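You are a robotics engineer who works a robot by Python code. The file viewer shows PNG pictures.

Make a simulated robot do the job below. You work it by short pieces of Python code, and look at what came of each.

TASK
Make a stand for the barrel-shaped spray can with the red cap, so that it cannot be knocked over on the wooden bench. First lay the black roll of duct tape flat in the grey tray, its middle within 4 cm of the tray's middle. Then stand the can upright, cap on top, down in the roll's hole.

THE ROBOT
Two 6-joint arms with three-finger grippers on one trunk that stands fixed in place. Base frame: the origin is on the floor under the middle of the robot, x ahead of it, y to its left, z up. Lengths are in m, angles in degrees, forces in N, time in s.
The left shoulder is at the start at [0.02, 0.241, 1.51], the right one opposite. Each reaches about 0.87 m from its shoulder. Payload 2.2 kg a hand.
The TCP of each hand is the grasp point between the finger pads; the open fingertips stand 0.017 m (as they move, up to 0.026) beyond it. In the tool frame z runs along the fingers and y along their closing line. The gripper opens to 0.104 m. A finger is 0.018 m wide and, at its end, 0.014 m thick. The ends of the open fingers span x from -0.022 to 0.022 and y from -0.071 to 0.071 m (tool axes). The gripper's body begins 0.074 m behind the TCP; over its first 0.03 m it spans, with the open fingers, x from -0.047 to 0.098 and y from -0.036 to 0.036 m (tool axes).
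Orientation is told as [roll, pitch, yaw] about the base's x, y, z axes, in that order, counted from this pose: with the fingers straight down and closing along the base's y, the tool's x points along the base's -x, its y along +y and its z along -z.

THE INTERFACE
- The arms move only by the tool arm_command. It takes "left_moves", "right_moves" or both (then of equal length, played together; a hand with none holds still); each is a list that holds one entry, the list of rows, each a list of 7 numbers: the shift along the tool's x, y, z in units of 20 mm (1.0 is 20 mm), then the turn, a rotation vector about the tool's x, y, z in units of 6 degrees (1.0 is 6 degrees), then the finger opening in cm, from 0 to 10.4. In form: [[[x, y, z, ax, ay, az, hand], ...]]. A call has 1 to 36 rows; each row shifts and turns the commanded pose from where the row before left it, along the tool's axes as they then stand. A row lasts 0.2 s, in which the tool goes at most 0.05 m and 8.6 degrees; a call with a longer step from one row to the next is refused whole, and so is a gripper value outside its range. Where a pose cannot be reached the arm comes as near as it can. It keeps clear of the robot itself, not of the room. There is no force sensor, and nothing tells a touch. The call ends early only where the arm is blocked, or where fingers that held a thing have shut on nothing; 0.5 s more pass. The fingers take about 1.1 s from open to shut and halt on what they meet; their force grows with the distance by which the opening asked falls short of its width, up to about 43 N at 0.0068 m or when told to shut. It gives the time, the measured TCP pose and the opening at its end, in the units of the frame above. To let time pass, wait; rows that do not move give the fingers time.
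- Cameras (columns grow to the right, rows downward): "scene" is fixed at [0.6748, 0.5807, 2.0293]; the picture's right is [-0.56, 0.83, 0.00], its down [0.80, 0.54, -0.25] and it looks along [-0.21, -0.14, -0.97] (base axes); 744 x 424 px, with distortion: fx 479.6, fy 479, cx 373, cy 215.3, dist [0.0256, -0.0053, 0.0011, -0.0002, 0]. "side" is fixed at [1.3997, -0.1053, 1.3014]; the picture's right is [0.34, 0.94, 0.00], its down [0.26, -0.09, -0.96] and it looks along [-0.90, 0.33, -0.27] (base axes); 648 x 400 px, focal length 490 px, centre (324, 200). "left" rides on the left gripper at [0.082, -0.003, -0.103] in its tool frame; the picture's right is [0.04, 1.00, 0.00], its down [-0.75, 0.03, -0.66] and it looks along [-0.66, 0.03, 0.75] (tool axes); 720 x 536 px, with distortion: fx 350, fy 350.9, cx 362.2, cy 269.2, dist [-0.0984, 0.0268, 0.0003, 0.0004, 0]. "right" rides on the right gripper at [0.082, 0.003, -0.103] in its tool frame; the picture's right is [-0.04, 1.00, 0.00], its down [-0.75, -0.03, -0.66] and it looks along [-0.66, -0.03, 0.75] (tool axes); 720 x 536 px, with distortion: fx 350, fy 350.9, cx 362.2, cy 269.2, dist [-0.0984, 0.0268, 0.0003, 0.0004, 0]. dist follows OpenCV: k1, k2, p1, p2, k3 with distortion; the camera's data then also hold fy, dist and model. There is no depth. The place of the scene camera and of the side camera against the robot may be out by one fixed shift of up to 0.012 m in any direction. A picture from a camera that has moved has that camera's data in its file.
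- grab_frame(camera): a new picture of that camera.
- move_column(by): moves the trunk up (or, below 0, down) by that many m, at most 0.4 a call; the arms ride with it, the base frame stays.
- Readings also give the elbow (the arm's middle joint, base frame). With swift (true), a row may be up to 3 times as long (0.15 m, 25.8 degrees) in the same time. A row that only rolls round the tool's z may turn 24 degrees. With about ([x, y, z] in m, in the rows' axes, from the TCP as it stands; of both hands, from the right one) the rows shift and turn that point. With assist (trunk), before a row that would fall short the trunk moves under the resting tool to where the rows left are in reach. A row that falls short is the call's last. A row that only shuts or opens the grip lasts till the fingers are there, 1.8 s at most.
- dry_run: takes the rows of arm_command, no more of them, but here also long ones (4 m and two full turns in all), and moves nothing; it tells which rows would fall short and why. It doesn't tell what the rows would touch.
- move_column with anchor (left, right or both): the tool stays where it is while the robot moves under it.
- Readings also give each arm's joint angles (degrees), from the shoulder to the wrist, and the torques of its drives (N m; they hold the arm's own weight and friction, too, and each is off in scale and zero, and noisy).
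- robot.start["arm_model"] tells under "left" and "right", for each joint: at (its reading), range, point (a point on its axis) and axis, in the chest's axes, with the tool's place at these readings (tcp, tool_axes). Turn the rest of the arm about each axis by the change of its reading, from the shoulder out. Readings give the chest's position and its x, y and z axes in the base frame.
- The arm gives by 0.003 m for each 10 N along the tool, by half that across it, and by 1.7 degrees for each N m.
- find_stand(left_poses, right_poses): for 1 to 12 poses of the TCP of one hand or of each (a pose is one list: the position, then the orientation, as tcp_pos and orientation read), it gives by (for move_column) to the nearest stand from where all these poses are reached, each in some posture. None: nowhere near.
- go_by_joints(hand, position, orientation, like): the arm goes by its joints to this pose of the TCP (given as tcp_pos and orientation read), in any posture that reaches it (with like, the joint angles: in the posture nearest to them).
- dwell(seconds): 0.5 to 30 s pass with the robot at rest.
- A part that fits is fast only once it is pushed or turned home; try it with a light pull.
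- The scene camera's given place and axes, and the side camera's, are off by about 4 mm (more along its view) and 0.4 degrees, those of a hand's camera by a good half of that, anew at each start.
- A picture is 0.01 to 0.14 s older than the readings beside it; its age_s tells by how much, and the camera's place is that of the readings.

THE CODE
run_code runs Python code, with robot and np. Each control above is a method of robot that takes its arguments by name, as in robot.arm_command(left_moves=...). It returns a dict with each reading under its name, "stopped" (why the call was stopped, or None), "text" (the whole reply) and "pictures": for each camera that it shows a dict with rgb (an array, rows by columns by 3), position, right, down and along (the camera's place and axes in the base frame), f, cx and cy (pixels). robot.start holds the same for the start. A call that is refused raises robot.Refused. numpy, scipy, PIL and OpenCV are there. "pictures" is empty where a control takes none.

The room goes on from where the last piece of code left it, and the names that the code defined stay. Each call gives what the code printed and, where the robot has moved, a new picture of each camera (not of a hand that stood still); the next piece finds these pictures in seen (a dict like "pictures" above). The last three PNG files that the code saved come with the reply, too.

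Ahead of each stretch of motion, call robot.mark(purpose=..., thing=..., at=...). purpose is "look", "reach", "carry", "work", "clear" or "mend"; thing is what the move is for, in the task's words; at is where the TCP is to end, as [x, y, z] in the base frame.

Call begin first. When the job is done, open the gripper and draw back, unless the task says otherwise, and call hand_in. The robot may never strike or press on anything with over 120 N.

Request:
begin()

```text
The code runs in /workdir/runs/start0.
t: 0.0
left_tcp_pos: [0.3564, 0.4246, 1.137]
left_orientation: [-0.1, 0.0, 0.0]
left_width: 0.104
left_joint angles: [0.8, 48.1, 0.0, 113.0, 50.6, -105.9, 17.5]
left_joint torques: [9.67, 11.65, -0.15, 5.19, -0.08, -0.08, 0.06]
left_elbow: [0.0528, 0.4954, 1.2801]
right_tcp_pos: [0.5146, -0.2404, 1.1162]
right_orientation: [-0.1, 0.0, 0.0]
right_width: 0.104
right_joint angles: [29.2, 0.0, 0.0, 85.3, 0.0, -114.5, 0.0]
right_joint torques: [16.75, 0.49, 1.1, 7.95, -0.02, -0.05, -0.12]
right_elbow: [0.2141, -0.2418, 1.2248]
trunk travel left (down, up): [-0.702, 0.04]
chest position: [0.0014, 0.0016, 1.5102]
chest axes: [[1.0, 0.0, -0.0007], [0.0, 1.0, -0.0001], [0.0007, 0.0001, 1.0]]
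at 0 s; pictures: scene, right, left, side
```

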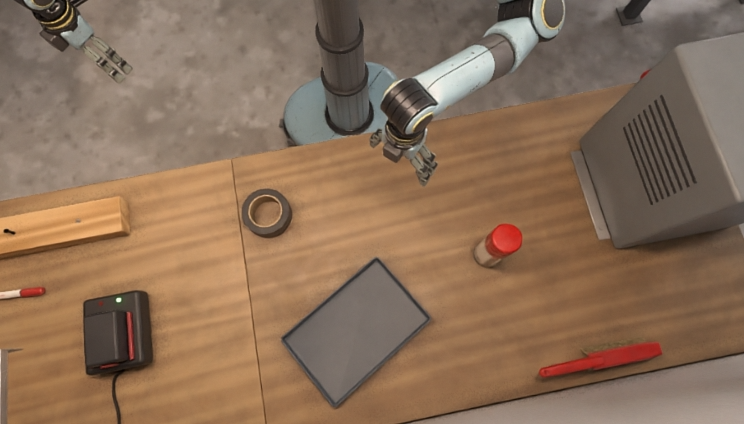

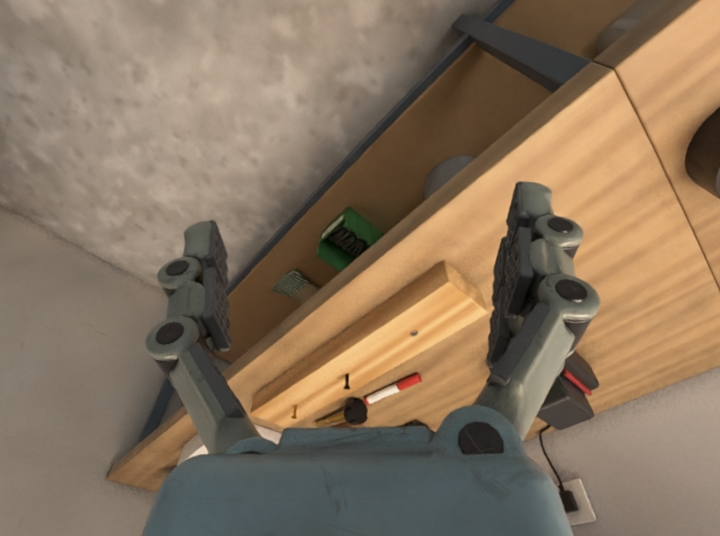

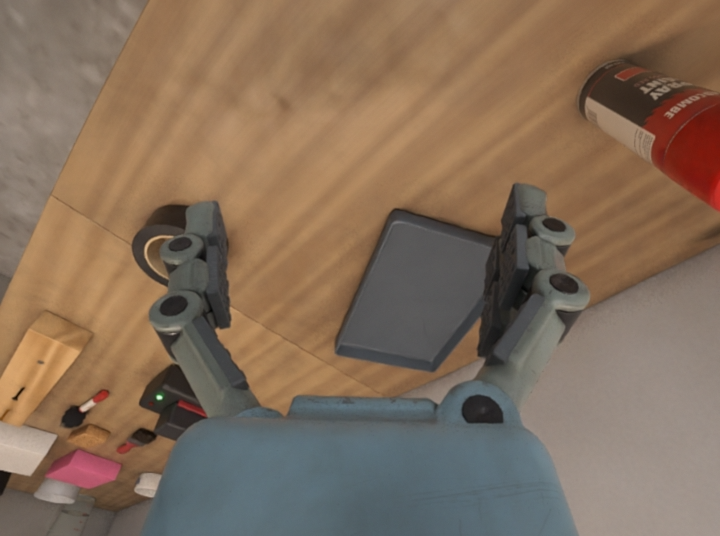

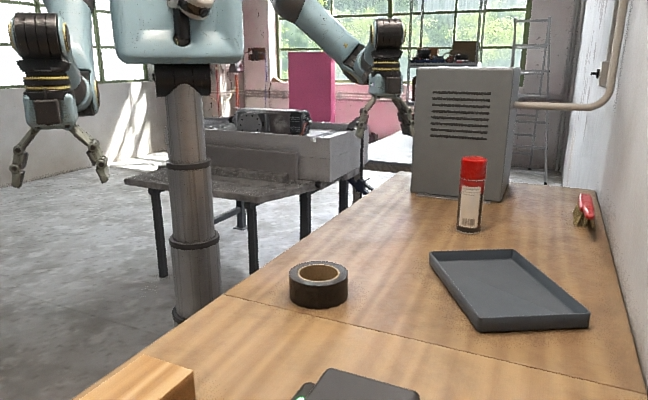

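```python
import cv2, json
from PIL import Image
S=robot.start
print(S.keys())
for k,p in S['pictures'].items():
    print(k,{a:b for a,b in p.items() if a!='rgb'})
    Image.fromarray(p['rgb']).save(f'{k}0.png')
print(S['arm_model'])
def crop(p,box,s,name):
    im=Image.fromarray(p['rgb'] if isinstance(p,dict) else p).crop(box)
    im=im.resize((im.width*s,im.height*s),Image.BICUBIC); im.save(name)
P=S['pictures']
crop(P['scene'],(220,170,540,420),4,'a.png')
crop(P['side'],(270,140,610,350),4,'b.png')
```

```text
dict_keys(['stopped', 'text', 't', 'left_tcp_pos', 'left_orientation', 'left_width', 'left_joint angles', 'left_joint torques', 'left_elbow', 'right_tcp_pos', 'right_orientation', 'right_width', 'right_joint angles', 'right_joint torques', 'right_elbow', 'trunk travel left (down, up)', 'chest position', 'chest axes', 'pictures', 'arm_model'])
scene {'position': array([0.6748, 0.5807, 2.0293]), 'right': array([-0.5587,  0.8293,  0.    ]), 'down': array([ 0.803 ,  0.541 , -0.2502]), 'along': array([-0.2075, -0.1398, -0.9682]), 'f': 479.6, 'cx': 373.0, 'cy': 215.3, 'fy': 479.0, 'dist': array([ 0.0256, -0.0053,  0.0011, -0.0002,  0.    ]), 'model': 'radial', 'age_s': 0.023}
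right {'position': array([ 0.4313, -0.2371,  1.2191]), 'right': array([4.010e-02, 9.992e-01, 2.000e-04]), 'down': array([ 0.7534, -0.0303,  0.6569]), 'along': array([ 0.6564, -0.0261, -0.754 ]), 'f': 350.0, 'cx': 362.2, 'cy': 269.2, 'fy': 350.9, 'dist': array([-0.0984,  0.0268,  0.0003,  0.0004,  0.    ]), 'model': 'radial', 'age_s': 0.021}
left {'position': array([0.2749, 0.4212, 1.2406]), 'right': array([-4.110e-02,  9.991e-01,  2.000e-04]), 'down': array([0.7538, 0.0309, 0.6564]), 'along': array([ 0.6558,  0.0271, -0.7544]), 'f': 350.0, 'cx': 362.2, 'cy': 269.2, 'fy': 350.9, 'dist': array([-0.0984,  0.0268,  0.0003,  0.0004,  0.    ]), 'model': 'radial', 'age_s': 0.03}
side {'position': array([ 1.3997, -0.1053,  1.3014]), 'right': array([0.3409, 0.9401, 0.    ]), 'down': array([ 0.2583, -0.0937, -0.9615]), 'along': array([-0.9039,  0.3278, -0.2748]), 'f': 489.6, 'cx': 324.0, 'cy': 200.0, 'age_s': 0.045}
{'left': {'at': [0.81, 48.05, 0.0, 112.95, 50.62, -105.85, 17.52], 'range': [[-66.0, 170.0], [-23.0, 147.0], [0.0, 0.0], [2.0, 144.0], [-164.0, 164.0], [-115.0, 115.0], [-172.0, 172.0]], 'point': [[0.0195, 0.17, 0.0003], [0.0195, 0.241, 0.0003], [0.0205, 0.3176, -0.0685], [0.0533, 0.4963, -0.2286], [0.1583, 0.4877, -0.2194], [0.3559, 0.4252, -0.1604], [0.3559, 0.4252, -0.2154]], 'axis': [[0.0, -1.0, -0.0001], [0.9999, 0.0, 0.0145], [0.0, 0.0, 0.0], [0.0108, -0.6683, -0.7438], [-0.917, 0.2901, -0.2739], [-0.3014, -0.9535, -0.0006], [-0.001, -0.0003, 1.0]], 'slides': [False, False, False, False, False, False, False], 'tcp': [0.3561, 0.4253, -0.3725], 'tool_axes': [[-1.0, 0.0004, -0.001], [0.0004, 1.0, 0.0003], [0.001, 0.0003, -1.0]]}, 'right': {'at': [29.21, 0.0, 0.0, 85.33, 0.0, -114.51, 0.0], 'range': [[-66.0, 170.0], [-23.0, 147.0], [0.0, 0.0], [2.0, 144.0], [-164.0,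 164.0], [-115.0, 115.0], [-172.0, 172.0]], 'point': [[0.0195, -0.1704, 0.0002], [0.0195, -0.2414, 0.0002], [0.0698, -0.2414, -0.0896], [0.2136, -0.2414, -0.2844], [0.3185, -0.2414, -0.27], [0.5144, -0.2414, -0.1805], [0.5145, -0.2414, -0.2355]], 'axis': [[0.0, -1.0, -0.0001], [-0.8727, 0.0001, -0.4882], [0.0, 0.0, 0.0], [0.0, -1.0, -0.0001], [0.9096, -0.0001, 0.4156], [0.0, -1.0, -0.0001], [0.0008, 0.0001, -1.0]], 'slides': [False, False, False, False, False, False, False], 'tcp': [0.5146, -0.2413, -0.3926], 'tool_axes': [[-1.0, 0.0001, -0.0008], [0.0001, 1.0, 0.0001], [0.0008, 0.0001, -1.0]]}}
at 0 s; pictures: side0.png, a.png, b.png
```

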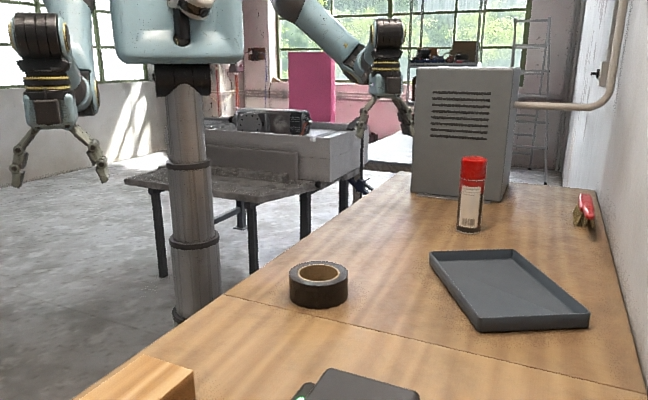

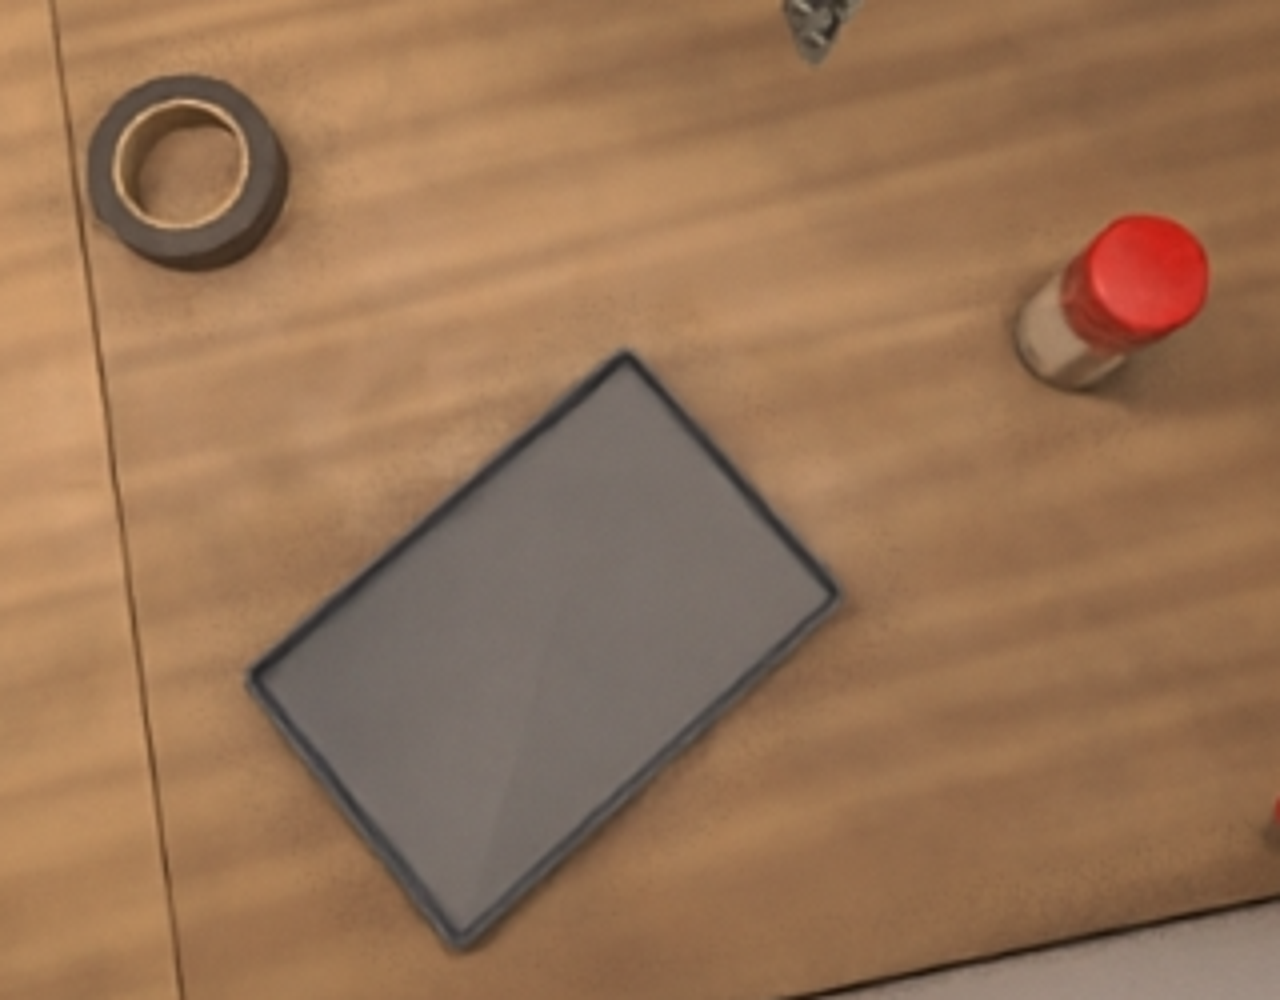

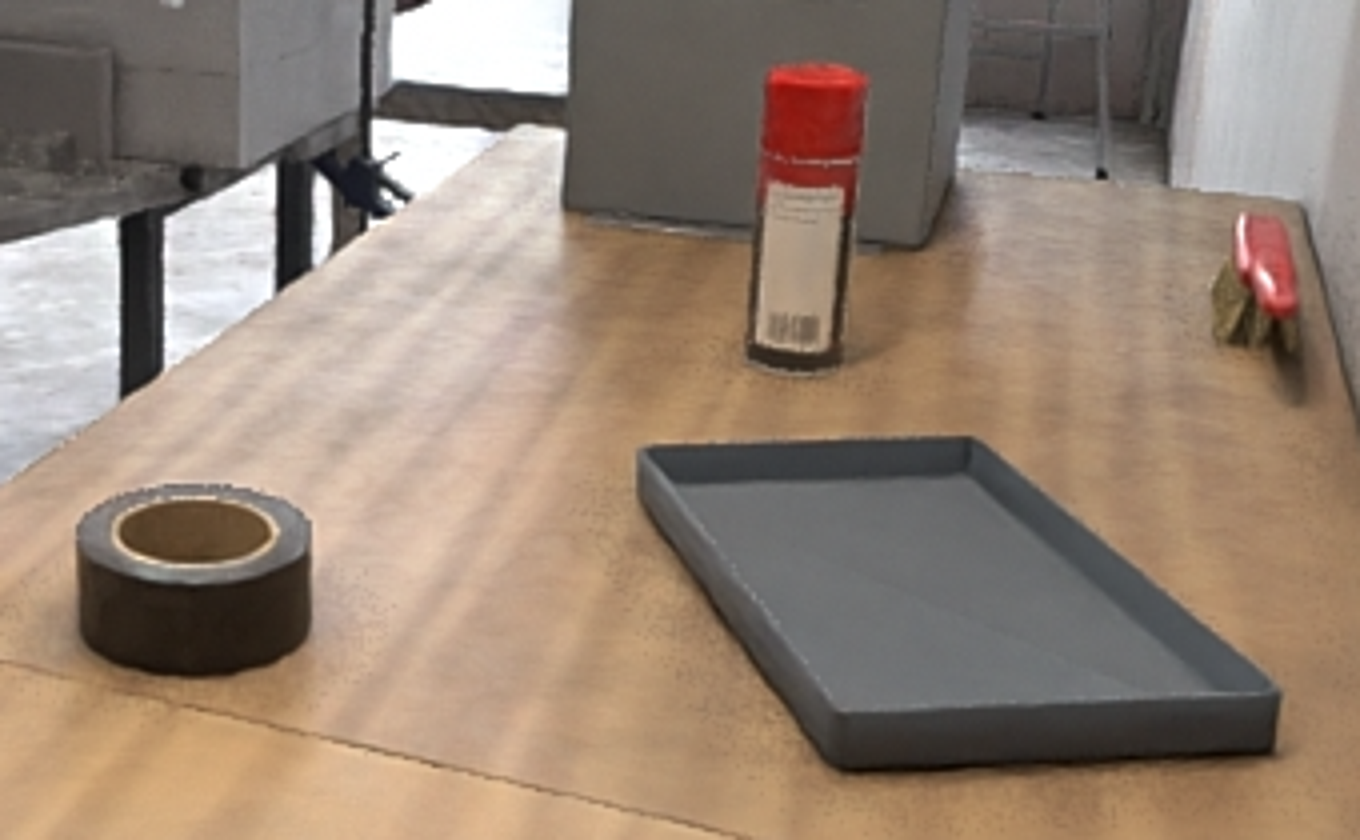

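```python
from scipy.spatial.transform import Rotation as Rot, Slerp
from scipy.optimize import least_squares
def KD(p):
    K=np.array([[p['f'],0,p['cx']],[0,p.get('fy',p['f']),p['cy']],[0,0,1.]])
    return K,np.array(p.get('dist',np.zeros(5)),float)
def CR(p):
    R=np.array([p['right'],p['down'],p['along']],float)
    u,s,v=np.linalg.svd(R); return u@v
def ray(p,uv):
    K,D=KD(p)
    n=cv2.undistortPointsIter(np.array([[uv]],float),K,D,None,None,(3,50,1e-9))[0,0]
    d=CR(p).T@np.array([n[0],n[1],1]); return np.array(p['position'],float),d/np.linalg.norm(d)
def proj(p,X):
    X=np.atleast_2d(np.array(X,float)); K,D=KD(p)
    Xc=(X-p['position'])@CR(p).T
    return cv2.projectPoints(Xc,np.zeros(3),np.zeros(3),K,D)[0][:,0]
def onz(p,uv,z):
    o,d=ray(p,uv); return o+d*(z-o[2])/d[2]
def tri(*obs):
    A=np.zeros((3,3));b=np.zeros(3);rs=[]
    for p,uv in obs:
        o,d=ray(p,uv);M=np.eye(3)-np.outer(d,d);A+=M;b+=M@o;rs.append((o,M))
    X=np.linalg.solve(A,b)
    return X.round(4),[round(float(np.linalg.norm(M@(X-o))),4) for o,M in rs]
sc=lambda u,v:(P['scene'],(220+(u+.5)/4-.5,170+(v+.5)/4-.5))
sd=lambda u,v:(P['side'],(270+(u+.5)/4-.5,140+(v+.5)/4-.5))
print('roll top',tri(sc(181,163),sd(196,531)))
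print('can top',tri(sc(1148,274),sd(817,74)))
print('tray c1',tri(sc(626,348),sd(640,447)))
print('tray c2',tri(sc(843,598),sd(974,437)))
print('tray c3',tri(sc(459,952),sd(1281,692)))
print('tray c4',tri(sc(245,682),sd(838,714)))
crop(P['left'],(120,180,300,320),6,'a.png')
crop(P['left'],(320,30,720,390),3,'b.png')
```

```text
roll top (array([0.5678, 0.1889, 0.9004]), [0.0038, 0.0038])
can top (array([0.3502, 0.6945, 1.0548]), [0.0026, 0.0026])
tray c1 (array([0.5085, 0.4764, 0.8831]), [0.0033, 0.0033])
tray c2 (array([0.5605, 0.6643, 0.8837]), [0.0024, 0.0024])
tray c3 (array([0.8425, 0.5894, 0.881 ]), [0.0028, 0.0028])
tray c4 (array([0.7918, 0.4009, 0.879 ]), [0.005, 0.005])
at 0 s; pictures: a.png, b.png
```

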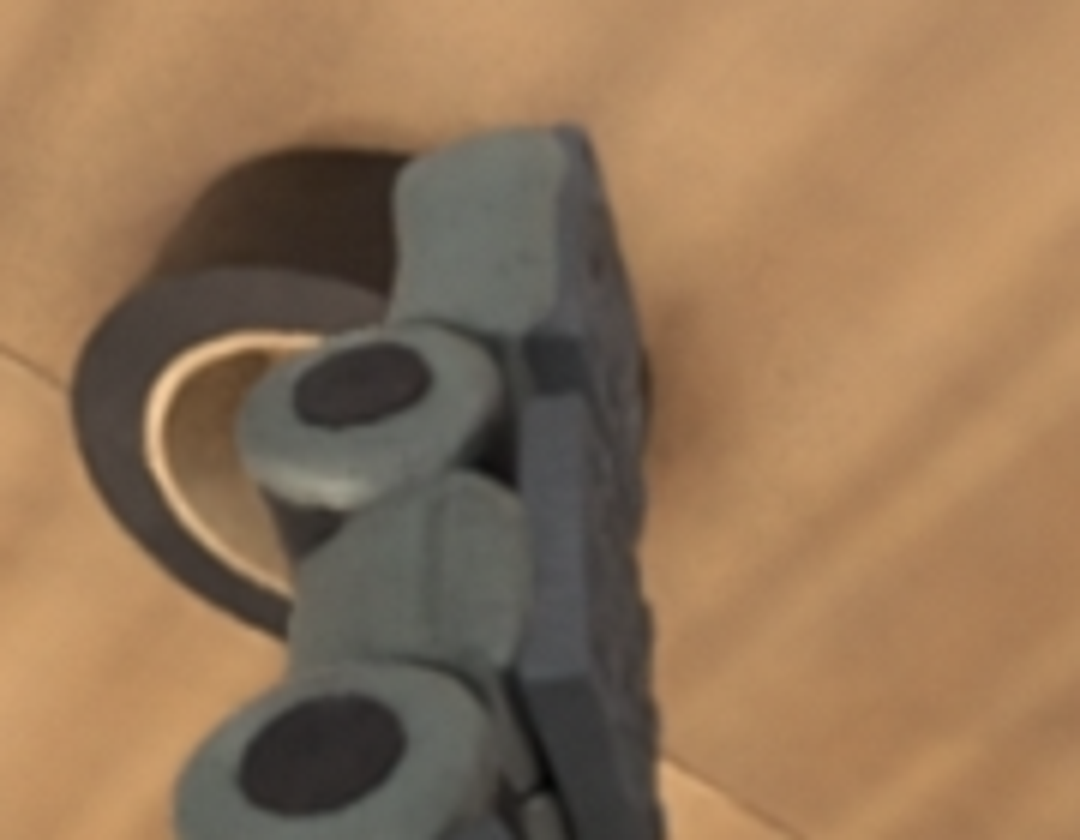

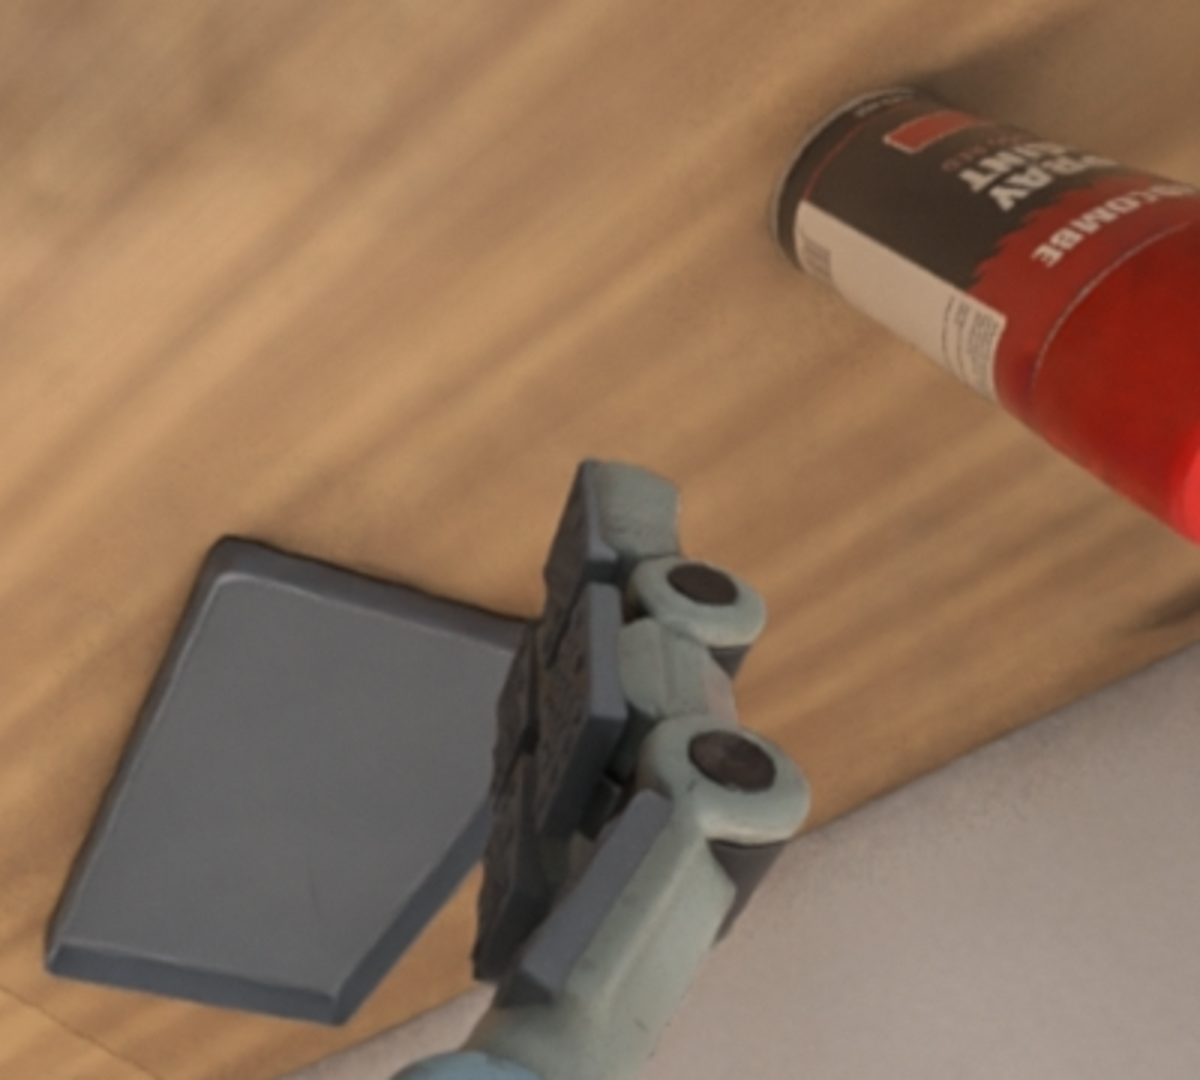

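```python
lf=lambda u,v:(P['left'],(320+(u+.5)/3-.5,30+(v+.5)/3-.5))
la=lambda u,v:(P['left'],(120+(u+.5)/6-.5,180+(v+.5)/6-.5))
print('c1',tri(sc(626,348),sd(640,447),lf(222,574)), tri(sc(626,348),lf(222,574)),tri(sd(640,447),lf(222,574)))
print('c3',tri(sc(459,952),sd(1281,692),lf(341,1024)),tri(sc(459,952),lf(341,1024)),tri(sd(1281,692),lf(341,1024)))
print('c4',tri(sc(245,682),sd(838,714),lf(46,972)),tri(sc(245,682),lf(46,972)),tri(sd(838,714),lf(46,972)))
def circfit(pts):
    pts=np.array(pts)[:,:2]
    r=least_squares(lambda q:np.linalg.norm(pts-q[:2],axis=1)-q[2],[*pts.mean(0),.04])
    return r.x.round(4),np.abs(r.fun).max().round(4)
for z in (.895,.9,.905):
    print(z,'sc in',circfit([onz(*sc(*q),z) for q in [(116,165),(247,163),(182,101),(181,226)]]))
    print('sd in',circfit([onz(*sd(*q),z) for q in [(118,531),(273,531),(196,498),(196,564)]]))
    print('sd out',circfit([onz(*sd(*q),z) for q in [(77,533),(312,533),(196,484),(196,585)]]))
    print('l in',circfit([onz(*la(*q),z) for q in [(320,343),(250,341),(180,370),(155,430),(180,510),(280,585)]]))
    print('l out',circfit([onz(*la(*q),z) for q in [(380,295),(260,267),(150,283),(73,400),(120,530),(280,637)]]))
crop(P['right'],(560,20,720,220),5,'a.png')
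crop(P['scene'],(220,140,310,250),9,'b.png')
crop(P['side'],(200,250,360,320),8,'c.png')
```

```text
c1 (array([0.5086, 0.4738, 0.8824]), [0.0055, 0.0021, 0.0047]) (array([0.5105, 0.4742, 0.8755]), [0.0044, 0.0044]) (array([0.5077, 0.4707, 0.8838]), [0.0021, 0.0021])
c3 (array([0.8428, 0.5856, 0.8778]), [0.0061, 0.004, 0.0077]) (array([0.8479, 0.5862, 0.8689]), [0.0054, 0.0054]) (array([0.8412, 0.5816, 0.8788]), [0.005, 0.005])
c4 (array([0.7914, 0.3986, 0.8774]), [0.0069, 0.0036, 0.0045]) (array([0.7962, 0.3988, 0.8708]), [0.0046, 0.0046]) (array([0.7881, 0.3959, 0.8786]), [0.0015, 0.0015])
0.895 sc in (array([0.5689, 0.1909, 0.0398]), np.float64(0.0001))
sd in (array([0.5506, 0.191 , 0.039 ]), np.float64(0.0004))
sd out (array([0.5525, 0.1898, 0.0592]), np.float64(0.0008))
l in (array([0.5695, 0.1869, 0.0387]), np.float64(0.0008))
l out (array([0.569 , 0.1866, 0.0562]), np.float64(0.001))
0.9 sc in (array([0.5693, 0.1926, 0.0396]), np.float64(0.0001))
sd in (array([0.5611, 0.1873, 0.0386]), np.float64(0.0004))
sd out (array([0.5629, 0.1862, 0.0585]), np.float64(0.0008))
l in (array([0.5653, 0.1903, 0.0382]), np.float64(0.0008))
l out (array([0.5648, 0.19  , 0.0554]), np.float64(0.001))
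0.905 sc in (array([0.5698, 0.1943, 0.0394]), np.float64(0.0001))
sd in (array([0.5715, 0.1837, 0.0381]), np.float64(0.0004))
sd out (array([0.5733, 0.1825, 0.0577]), np.float64(0.0008))
l in (array([0.561 , 0.1936, 0.0376]), np.float64(0.0008))
l out (array([0.5605, 0.1934, 0.0545]), np.float64(0.001))
at 0 s; pictures: a.png, b.png, c.png
```

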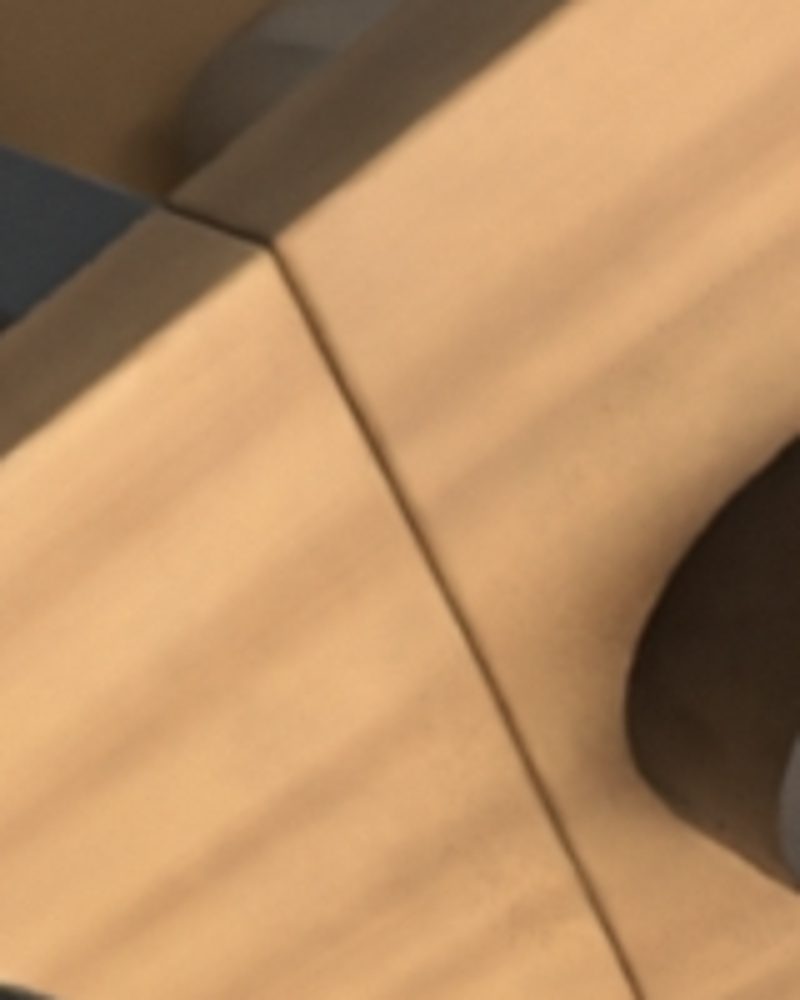

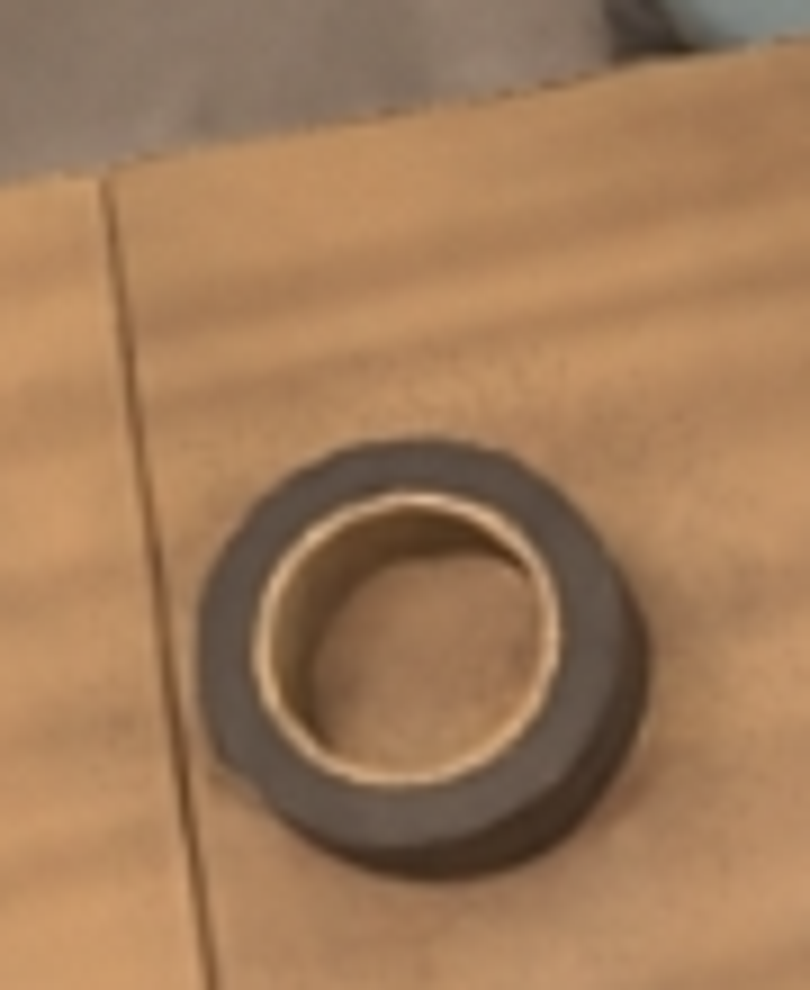

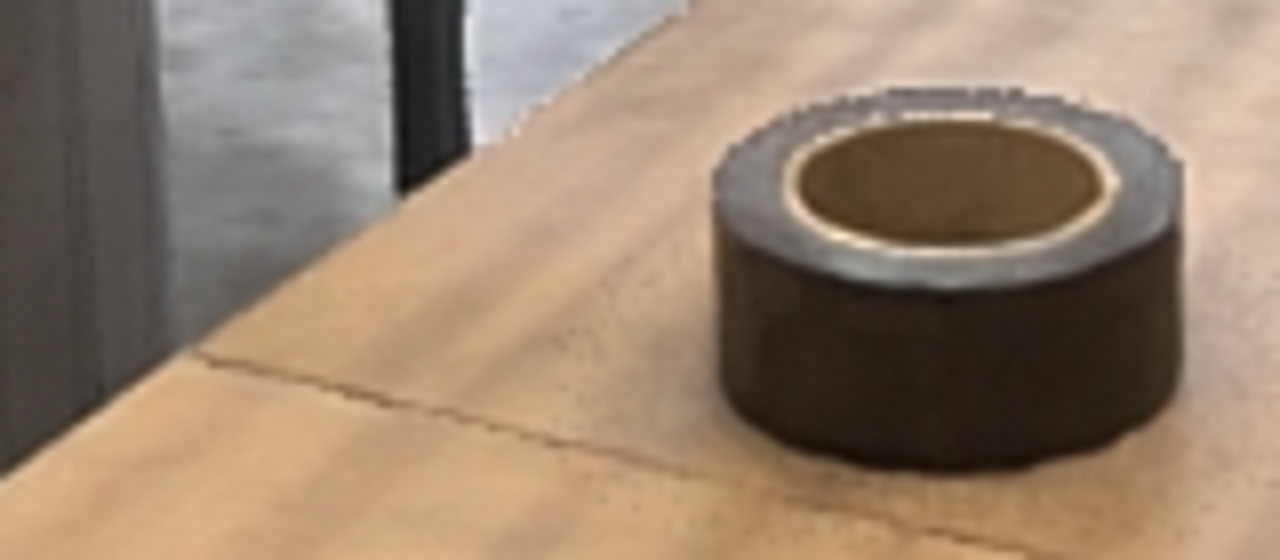

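```python
seam=[(P['right'],(560+272.5/5-.5,20+243.5/5-.5)),(P['scene'],(220+104.5/9-.5,140+174.5/9-.5)),(P['side'],(200+188.5/8-.5,250+350.5/8-.5)),(P['left'],(51.5,195.5))]
print(tri(*seam),tri(seam[0],seam[3]),tri(seam[1],seam[2]))
for pit in (0,-10,-15,-20,-25,-30,-45):
    r=robot.find_stand(left_poses=[[0.566,0.237,0.885,0,pit,0],[0.659,0.573,0.888,0,pit,20],[0.659,0.573,0.95,0,pit,20]])
    print(pit,r['text'])
for pit in (0,-15,-30,-45,-60,-75):
    r=robot.find_stand(left_poses=[[0.35,0.692,0.98,0,pit,54],[0.675,0.528,0.98,0,pit,24],[0.675,0.528,1.06,0,pit,24]])
    print('can',pit,r['text'])
crop(P['left'],(20,160,120,240),8,'a.png')
crop(P['side'],(0,60,130,200),7,'b.png')
crop(P['scene'],(20,0,160,100),8,'c.png')
```

```text
(array([0.5016, 0.0117, 0.8492]), [0.0039, 0.0051, 0.0078, 0.0034]) (array([0.5042, 0.0109, 0.8441]), [0.0008, 0.0008]) (array([0.5007, 0.0127, 0.8526]), [0.0059, 0.0059])
0 by: None
-10 by: None
-15 by: None
-20 by: None
-25 by: None
-30 by: -0.4
-45 by: -0.4
can 0 by: None
can -15 by: None
can -30 by: None
can -45 by: None
can -60 by: -0.1
can -75 by: -0.2
at 0 s; pictures: scene, side, a.png, b.png, c.png
```

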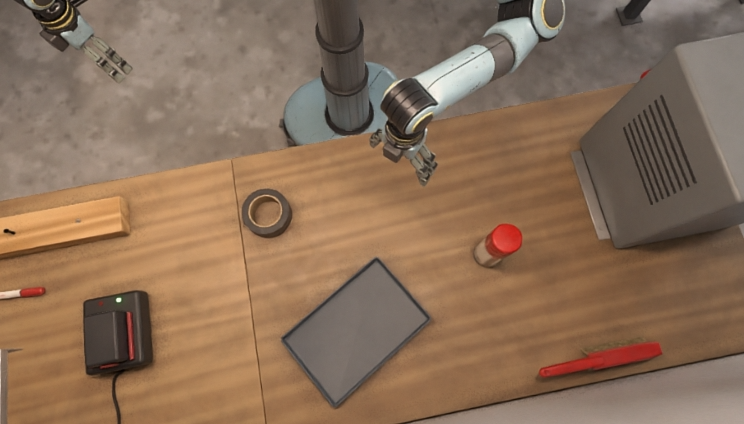

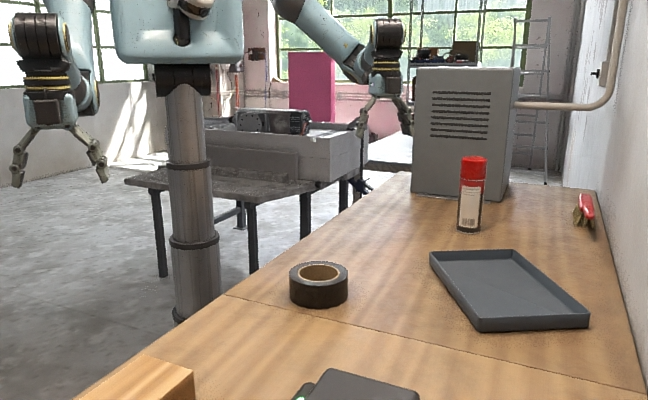

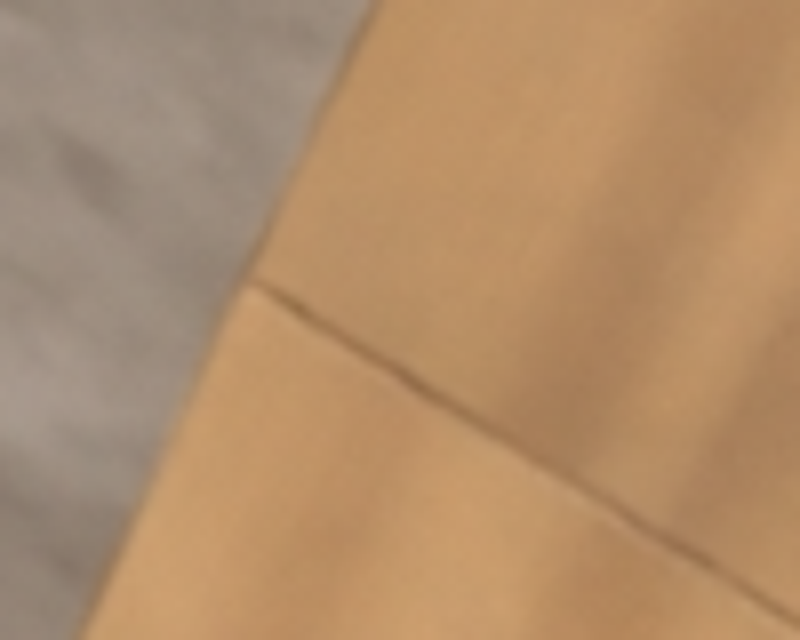

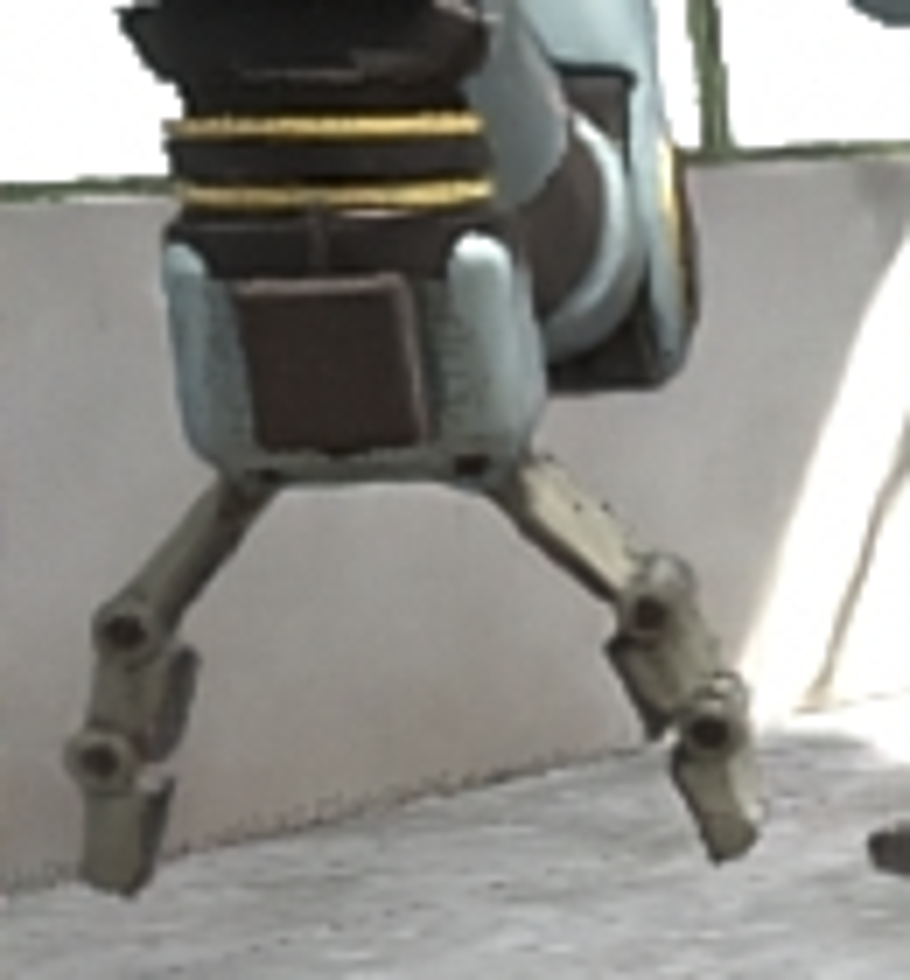

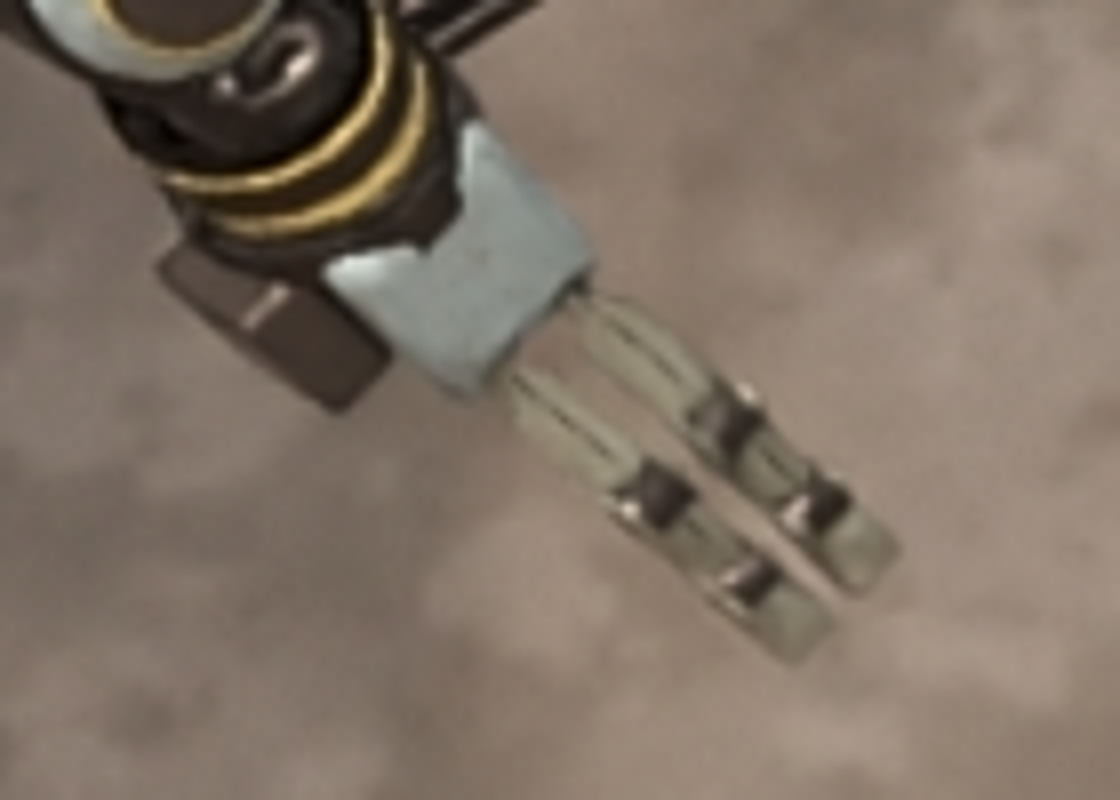

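```python
R0=np.diag([-1.,1,-1])
def ori2R(o): return Rot.from_euler('xyz',o,degrees=True).as_matrix()@R0
def R2ori(R): return Rot.from_matrix(R@R0).as_euler('xyz',degrees=True)
AM=S['arm_model']['left']
def fk(q,chest):
    Rm=np.eye(3);t=np.zeros(3);pts=[]
    for i in range(7):
        p=np.array(AM['point'][i]);a=np.array(AM['axis'][i])
        pts.append(Rm@p+t+chest)
        if np.linalg.norm(a)>0:
            Ri=Rot.from_rotvec(a/np.linalg.norm(a)*np.radians(q[i]-AM['at'][i])).as_matrix()
            t=Rm@(p-Ri@p)+t;Rm=Rm@Ri
    return Rm@np.array(AM['tcp'])+t+chest,Rm@np.array(AM['tool_axes']).T,np.array(pts)
idx=[0,1,3,4,5,6];rg=np.array(AM['range'])[idx]
def ik(pos,R,chest,q0):
    def full(x):
        q=np.zeros(7);q[idx]=x;return q
    def f(x):
        p,Rr,_=fk(full(x),chest)
        return np.r_[(p-pos)*1000,Rot.from_matrix(Rr@R.T).as_rotvec()*200]
    r=least_squares(f,np.clip(np.array(q0,float)[idx],rg[:,0]+.1,rg[:,1]-.1),bounds=(rg[:,0],rg[:,1]))
    q=full(r.x);return q,np.linalg.norm(r.fun),fk(q,chest)[2]
ch0=np.array(S['chest position'])
zb=0.848
e1=onz(P['scene'],(0,201),zb);e2=onz(P['scene'],(634,83),zb)
print('edge',e1,e2)
ed=(e2-e1)/np.linalg.norm(e2-e1);en=np.array([ed[1],-ed[0],0])
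print('cabinet',onz(P['scene'],(571,152),zb),onz(P['scene'],(600,239),zb),onz(P['scene'],(615,249),zb))
print('wall',onz(P['scene'],(430,422),zb),onz(P['scene'],(743,351),zb))
rc=np.array([0.566,0.188]);tc=np.array([0.676,0.528]);cc=np.array([0.35,0.692])
def pinch(c,yaw,z):
    y=np.radians(yaw);return np.r_[c+0.048*np.array([-np.sin(y),np.cos(y)]),z]
def rep(name,pos,o,dz,q0=[40,20,0,60,0,-60,0]):
    q,e,pts=ik(np.array(pos),ori2R(o),ch0+[0,0,dz],q0)
    print(f'  {name:8s}',o,q.round(0),'err',round(e,1),'elbow',pts[3].round(3),'over',round((pts[3]-e1)@en,3))
for dz in (-0.2,-0.25,-0.3):
    print(dz)
    for t in (-25,-30,-35):
        rep('pick',pinch(rc,15,.885),[0,t,15],dz)
        rep('place',pinch(tc,45,.888),[0,t,45],dz)
    for t in (-45,-60):
        rep('can',[*cc,.965],[0,t,45],dz)
        rep('can pl',[*tc,.97],[0,t,24],dz)
```

```text
edge [ 0.91708968 -0.39368784  0.848     ] [-0.28334574  0.79030748  0.848     ]
cabinet [-0.01117794  0.74479476  0.848     ] [0.15521543 0.91464605 0.848     ] [0.15726376 0.95684081 0.848     ]
wall [0.75256505 0.78964542 0.848     ] [0.20956875 1.31077281 0.848     ]
-0.2
  pick     [0, -25, 15] [ 19.  -5.   0.  92. -11. -86.  14.] err 0.0 elbow [0.159 0.213 0.996] over -0.1
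  place    [0, -25, 45] [ 53.  24.   0.  28.   3. -61.  28.] err 0.0 elbow [0.291 0.38  1.146] over 0.111
  pick     [0, -30, 15] [ 16.  -6.   0.  94. -13. -81.  14.] err 0.0 elbow [0.143 0.208 0.99 ] over -0.116
  place    [0, -30, 45] [ 47.  24.   0.  38.   1. -61.  31.] err 0.0 elbow [0.271 0.38  1.117] over 0.097
  pick     [0, -35, 15] [ 13.  -7.   0.  96. -15. -75.  14.] err 0.0 elbow [0.127 0.203 0.985] over -0.131
  place    [0, -35, 45] [ 42.  23.   0.  44.  -2. -59.  34.] err 0.0 elbow [0.255 0.378 1.097] over 0.085
  can      [0, -45, 45] [-40.  90.   0. 100.  20. -50. 103.] err 43.4 elbow [0.044 0.586 1.291] over 0.085
  can pl   [0, -45, 24] [ 37.  26.   0.  63.  11. -58.  14.] err 0.0 elbow [0.232 0.392 1.083] over 0.078
  can      [0, -60, 45] [-51.  90.   0. 103. -12. -57. 131.] err 28.4 elbow [0.04  0.586 1.287] over 0.082
  can pl   [0, -60, 24] [ 29.  26.   0.  68.   3. -42.  22.] err 0.0 elbow [0.197 0.391 1.054] over 0.053
-0.25
  pick     [0, -25, 15] [ 21.  -5.   0.  97. -12. -94.  13.] err 0.0 elbow [0.174 0.21  0.953] over -0.092
  place    [0, -25, 45] [ 51.  25.   0.  41.   4. -72.  28.] err 0.0 elbow [0.28  0.388 1.087] over 0.11
  pick     [0, -30, 15] [ 18.  -6.   0. 100. -14. -89.  12.] err 0.0 elbow [0.157 0.204 0.946] over -0.108
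  place    [0, -30, 45] [ 46.  25.   0.  48.   3. -70.  30.] err 0.0 elbow [0.265 0.388 1.065] over 0.098
  pick     [0, -35, 15] [ 15.  -7.   0. 102. -16. -83.  12.] err 0.0 elbow [0.141 0.198 0.94 ] over -0.124
  place    [0, -35, 45] [ 42.  25.   0.  54.   0. -68.  33.] err 0.0 elbow [0.251 0.387 1.048] over 0.088
  can      [0, -45, 45] [-30.  90.   0. 102.  30. -60.  91.] err 65.6 elbow [0.047 0.586 1.246] over 0.087
  can pl   [0, -45, 24] [ 39.  27.   0.  68.  12. -65.  14.] err 0.0 elbow [0.238 0.4   1.043] over 0.088
  can      [0, -60, 45] [-44.  90.   0. 106.  -5. -65. 122.] err 55.8 elbow [0.043 0.586 1.239] over 0.083
  can pl   [0, -60, 24] [ 30.  27.   0.  75.   5. -49.  21.] err 0.0 elbow [0.201 0.401 1.013] over 0.063
-0.3
  pick     [0, -25, 15] [  25.   -6.    0.  101.  -12. -102.   11.] err 0.0 elbow [0.194 0.208 0.914] over -0.08
  place    [0, -25, 45] [ 51.  26.   0.  48.   5. -80.  27.] err 0.0 elbow [0.28  0.395 1.042] over 0.114
  pick     [0, -30, 15] [ 22.  -7.   0. 104. -14. -97.  10.] err 0.0 elbow [0.177 0.201 0.906] over -0.096
  place    [0, -30, 45] [ 47.  26.   0.  55.   4. -78.  29.] err 0.0 elbow [0.266 0.395 1.023] over 0.105
  pick     [0, -35, 15] [ 19.  -8.   0. 107. -16. -91.  10.] err 0.0 elbow [0.161 0.194 0.899] over -0.112
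  place    [0, -35, 45] [ 43.  26.   0.  60.   1. -75.  32.] err 0.0 elbow [0.254 0.394 1.006] over 0.095
  can      [0, -45, 45] [-18.  90.   0. 102.  41. -71.  79.] err 80.4 elbow [0.05  0.586 1.201] over 0.088
  can pl   [0, -45, 24] [ 42.  28.   0.  71.  12. -72.  14.] err 0.0 elbow [0.247 0.405 1.008] over 0.099
  can      [0, -60, 45] [-34.  90.   0. 110.   5. -73. 111.] err 78.3 elbow [0.046 0.586 1.193] over 0.086
  can pl   [0, -60, 24] [ 33.  29.   0.  79.   7. -56.  20.] err 0.0 elbow [0.209 0.41  0.976] over 0.075
at 0 s; pictures: none, as the robot has not moved
```

```python
for dz in (-0.22,):
    for t in (-22,-25):
        rep('pick',pinch(rc,20,.888),[0,t,20],dz)
        rep('pick up',pinch(rc,20,.96),[0,t,20],dz)
        rep('place',pinch(tc,45,.89),[0,t,45],dz)
    for t in (-60,-70):
      for yw in (60,70,80):
        rep('can',[*cc,.965],[0,t,yw],dz,[0,50,0,100,0,-60,50])
        Rr=ori2R([0,t,yw]);h=np.array([np.cos(np.radians(yw)),np.sin(np.radians(yw)),0])
        rep('can pre',np.array([*cc,.985])-0.09*h,[0,t,yw],dz,[0,50,0,100,0,-60,50])
      rep('can pl',[*tc,.97],[0,t,45],dz)
print(robot.find_stand(left_poses=[[*pinch(rc,20,.888),0,-25,20],[*pinch(tc,45,.89),0,-25,45],[*cc,.965,0,-65,70],[*tc,.97,0,-65,45]])['text'])
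def cur(r): return np.array(r['left_tcp_pos'],float),ori2R(r['left_orientation'])
def to_rows(p0,Ra,poses):
    rows=[]
    for p,R,w in poses:
        rows.append([*(Ra.T@(p-p0)/0.02),*(np.degrees(Rot.from_matrix(Ra.T@R).as_rotvec())/6),w]);p0,Ra=p,R
    return [[float(x) for x in r] for r in rows]
def bez(ctrl,n=400):
    from math import comb
    c=np.array(ctrl,float);k=len(c)-1;u=np.linspace(0,1,n)
    return sum(comb(k,i)*(u**i*(1-u)**(k-i))[:,None]*c[i] for i in range(k+1))
def prof(n,a=.3):
    t=np.linspace(0,1,2001);v=np.minimum(1,np.minimum(t,1-t)/a);v=np.sin(v*np.pi/2)
    s=np.cumsum(v);s=(s-s[0])/(s[-1]-s[0]);return np.interp(np.arange(1,n+1)/n,t,s)
def path(ctrl,Ra,Rb,w0,w1,n,rot=(0,1),grip=(0,1),curve=None):
    c=bez(ctrl) if curve is None else curve
    L=np.r_[0,np.cumsum(np.linalg.norm(np.diff(c,axis=0),axis=1))];L/=L[-1]
    sl=Slerp([0,1],Rot.from_matrix([Ra,Rb]));out=[]
    for s in prof(n):
        p=np.array([np.interp(s,L,c[:,i]) for i in range(3)])
        out.append((p,sl(np.clip((s-rot[0])/(rot[1]-rot[0]),0,1)).as_matrix(),w0+(w1-w0)*np.clip((s-grip[0])/(grip[1]-grip[0]),0,1)))
    return out
def check(r,poses,every=3):
    q=r['left_joint angles'];ch=np.array(r['chest position'])
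    rows=to_rows(*cur(r),poses);A=np.array(rows)
    print('max step',np.linalg.norm(A[:,:3],axis=1).max()*20,'mm',np.linalg.norm(A[:,3:6],axis=1).max()*6,'deg')
    for i,(p,R,w) in enumerate(poses):
        q,e,pts=ik(p,R,ch,q)
        if i%every==0 or i==len(poses)-1 or e>1: print(i,p.round(3),R2ori(R).round(0),round(w,1),q.round(0),round(e,1),'elb',pts[3].round(3))
    print(robot.dry_run(left_moves=[rows])['text'])
    return rows
Rg=ori2R([0,-25,20]);fw=np.array([np.cos(np.radians(20)),np.sin(np.radians(20)),0])
g=pinch(rc,20,.888)-0.003*fw
pre=g-0.08*Rg[:,2]
p0,Ra=cur(S)
poses=path([p0,pre+[0,0,.22]],Ra,Rg,10.4,5.2,11,grip=(.1,.9))
rows=check(S,poses)
```

```text
pick     [0, -22, 20] [ 21.  -6.   0.  93. -13. -93.  18.] err 0.0 elbow [0.173 0.208 0.983] over -0.094
  pick up  [0, -22, 20] [  26.   -7.    0.   99.  -14. -104.   16.] err 0.0 elbow [0.199 0.204 0.998] over -0.079
  place    [0, -22, 45] [ 56.  24.   0.  27.   4. -66.  26.] err 0.0 elbow [0.297 0.384 1.14 ] over 0.118
  pick     [0, -25, 20] [ 20.  -7.   0.  94. -15. -90.  18.] err 0.0 elbow [0.164 0.203 0.979] over -0.104
  pick up  [0, -25, 20] [  24.   -7.    0.  101.  -16. -101.   15.] err 0.0 elbow [0.19  0.199 0.993] over -0.089
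  place    [0, -25, 45] [ 51.  24.   0.  35.   4. -66.  28.] err 0.0 elbow [0.284 0.384 1.119] over 0.109
  can      [0, -60, 60] [-43.  90.   0. 107.   5. -69. 124.] err 15.1 elbow [0.043 0.586 1.27 ] over 0.084
  can pre  [0, -60, 60] [-46.  90.   0. 124.   2. -88. 128.] err 27.0 elbow [0.042 0.586 1.269] over 0.083
  can      [0, -60, 70] [-32.  81.   0. 107.   8. -76. 114.] err 0.0 elbow [0.018 0.582 1.229] over 0.063
  can pre  [0, -60, 70] [-40.  90.   0. 124.  11. -90. 128.] err 1.1 elbow [0.044 0.586 1.271] over 0.084
  can      [0, -60, 80] [-16.  64.   0. 104.   1. -87.  99.] err 0.0 elbow [0.01  0.551 1.137] over 0.035
  can pre  [0, -60, 80] [ -15.   56.    0.  119.   -6. -103.   95.] err 0.0 elbow [0.002 0.527 1.096] over 0.012
  can pl   [0, -60, 45] [ 35.  18.   0.  65. -25. -55.  47.] err 0.0 elbow [0.234 0.349 1.041] over 0.049
  can      [0, -70, 60] [-48.  90.   0. 108.  -7. -73. 132.] err 0.0 elbow [0.041 0.586 1.268] over 0.082
  can pre  [0, -70, 60] [-52.  90.   0. 124.  -9. -92. 134.] err 10.2 elbow [0.04  0.586 1.267] over 0.081
  can      [0, -70, 70] [-25.  66.   0. 106. -12. -79. 105.] err 0.0 elbow [-0.011  0.555  1.15 ] over 0.024
  can pre  [0, -70, 70] [-29.  63.   0. 122. -16. -94. 104.] err 0.0 elbow [-0.029  0.548  1.138] over 0.006
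  can      [0, -70, 80] [-14.  55.   0. 102. -17. -87.  96.] err 0.0 elbow [0.004 0.525 1.094] over 0.013
  can pre  [0, -70, 80] [ -14.   46.    0.  117.  -26. -100.   88.] err 0.0 elbow [-0.007  0.49   1.052] over -0.02
  can pl   [0, -70, 45] [ 32.  17.   0.  65. -38. -47.  57.] err 0.0 elbow [0.221 0.341 1.028] over 0.034
by: None
max step 30.470439324127714 mm 3.7120224080228 deg
0 [0.361 0.419 1.138] [ 0. -1.  1.] 10.4 [   2.   46.    0.  114.   49. -107.   18.] 0.0 elb [0.058 0.49  1.274]
3 [0.408 0.358 1.151] [ 1. -8.  6.] 8.9 [   9.   28.    0.  116.   29. -114.   18.] 0.0 elb [0.1   0.403 1.216]
4 [0.427 0.334 1.156] [  1. -11.   9.] 8.2 [  11.   21.    0.  116.   20. -115.   17.] 1.2 elb [0.115 0.365 1.202]
6 [0.463 0.287 1.166] [  1. -17.  13.] 6.7 [  16.    6.    0.  114.    2. -114.   13.] 0.0 elb [0.142 0.281 1.19 ]
9 [0.511 0.226 1.179] [  0. -24.  19.] 5.2 [  19.  -10.    0.  109.  -18. -104.   12.] 0.0 elb [0.161 0.184 1.201]
10 [0.515 0.221 1.181] [  0. -25.  20.] 5.2 [  19.  -11.    0.  108.  -20. -103.   13.] 0.0 elb [0.162 0.176 1.203]
left hand would fall short: row 10, 11 (row 10: the arm would meet the robot's body; short by 0.004 m and 0.0 degrees; no clear posture reaches the last pose from here; it does with the tool turned by [-13.0, -5.0, -6.0] degrees about the base axes; with assist the robot looks for a place from which the rows are in reach)
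at 0 s; pictures: scene, side
```

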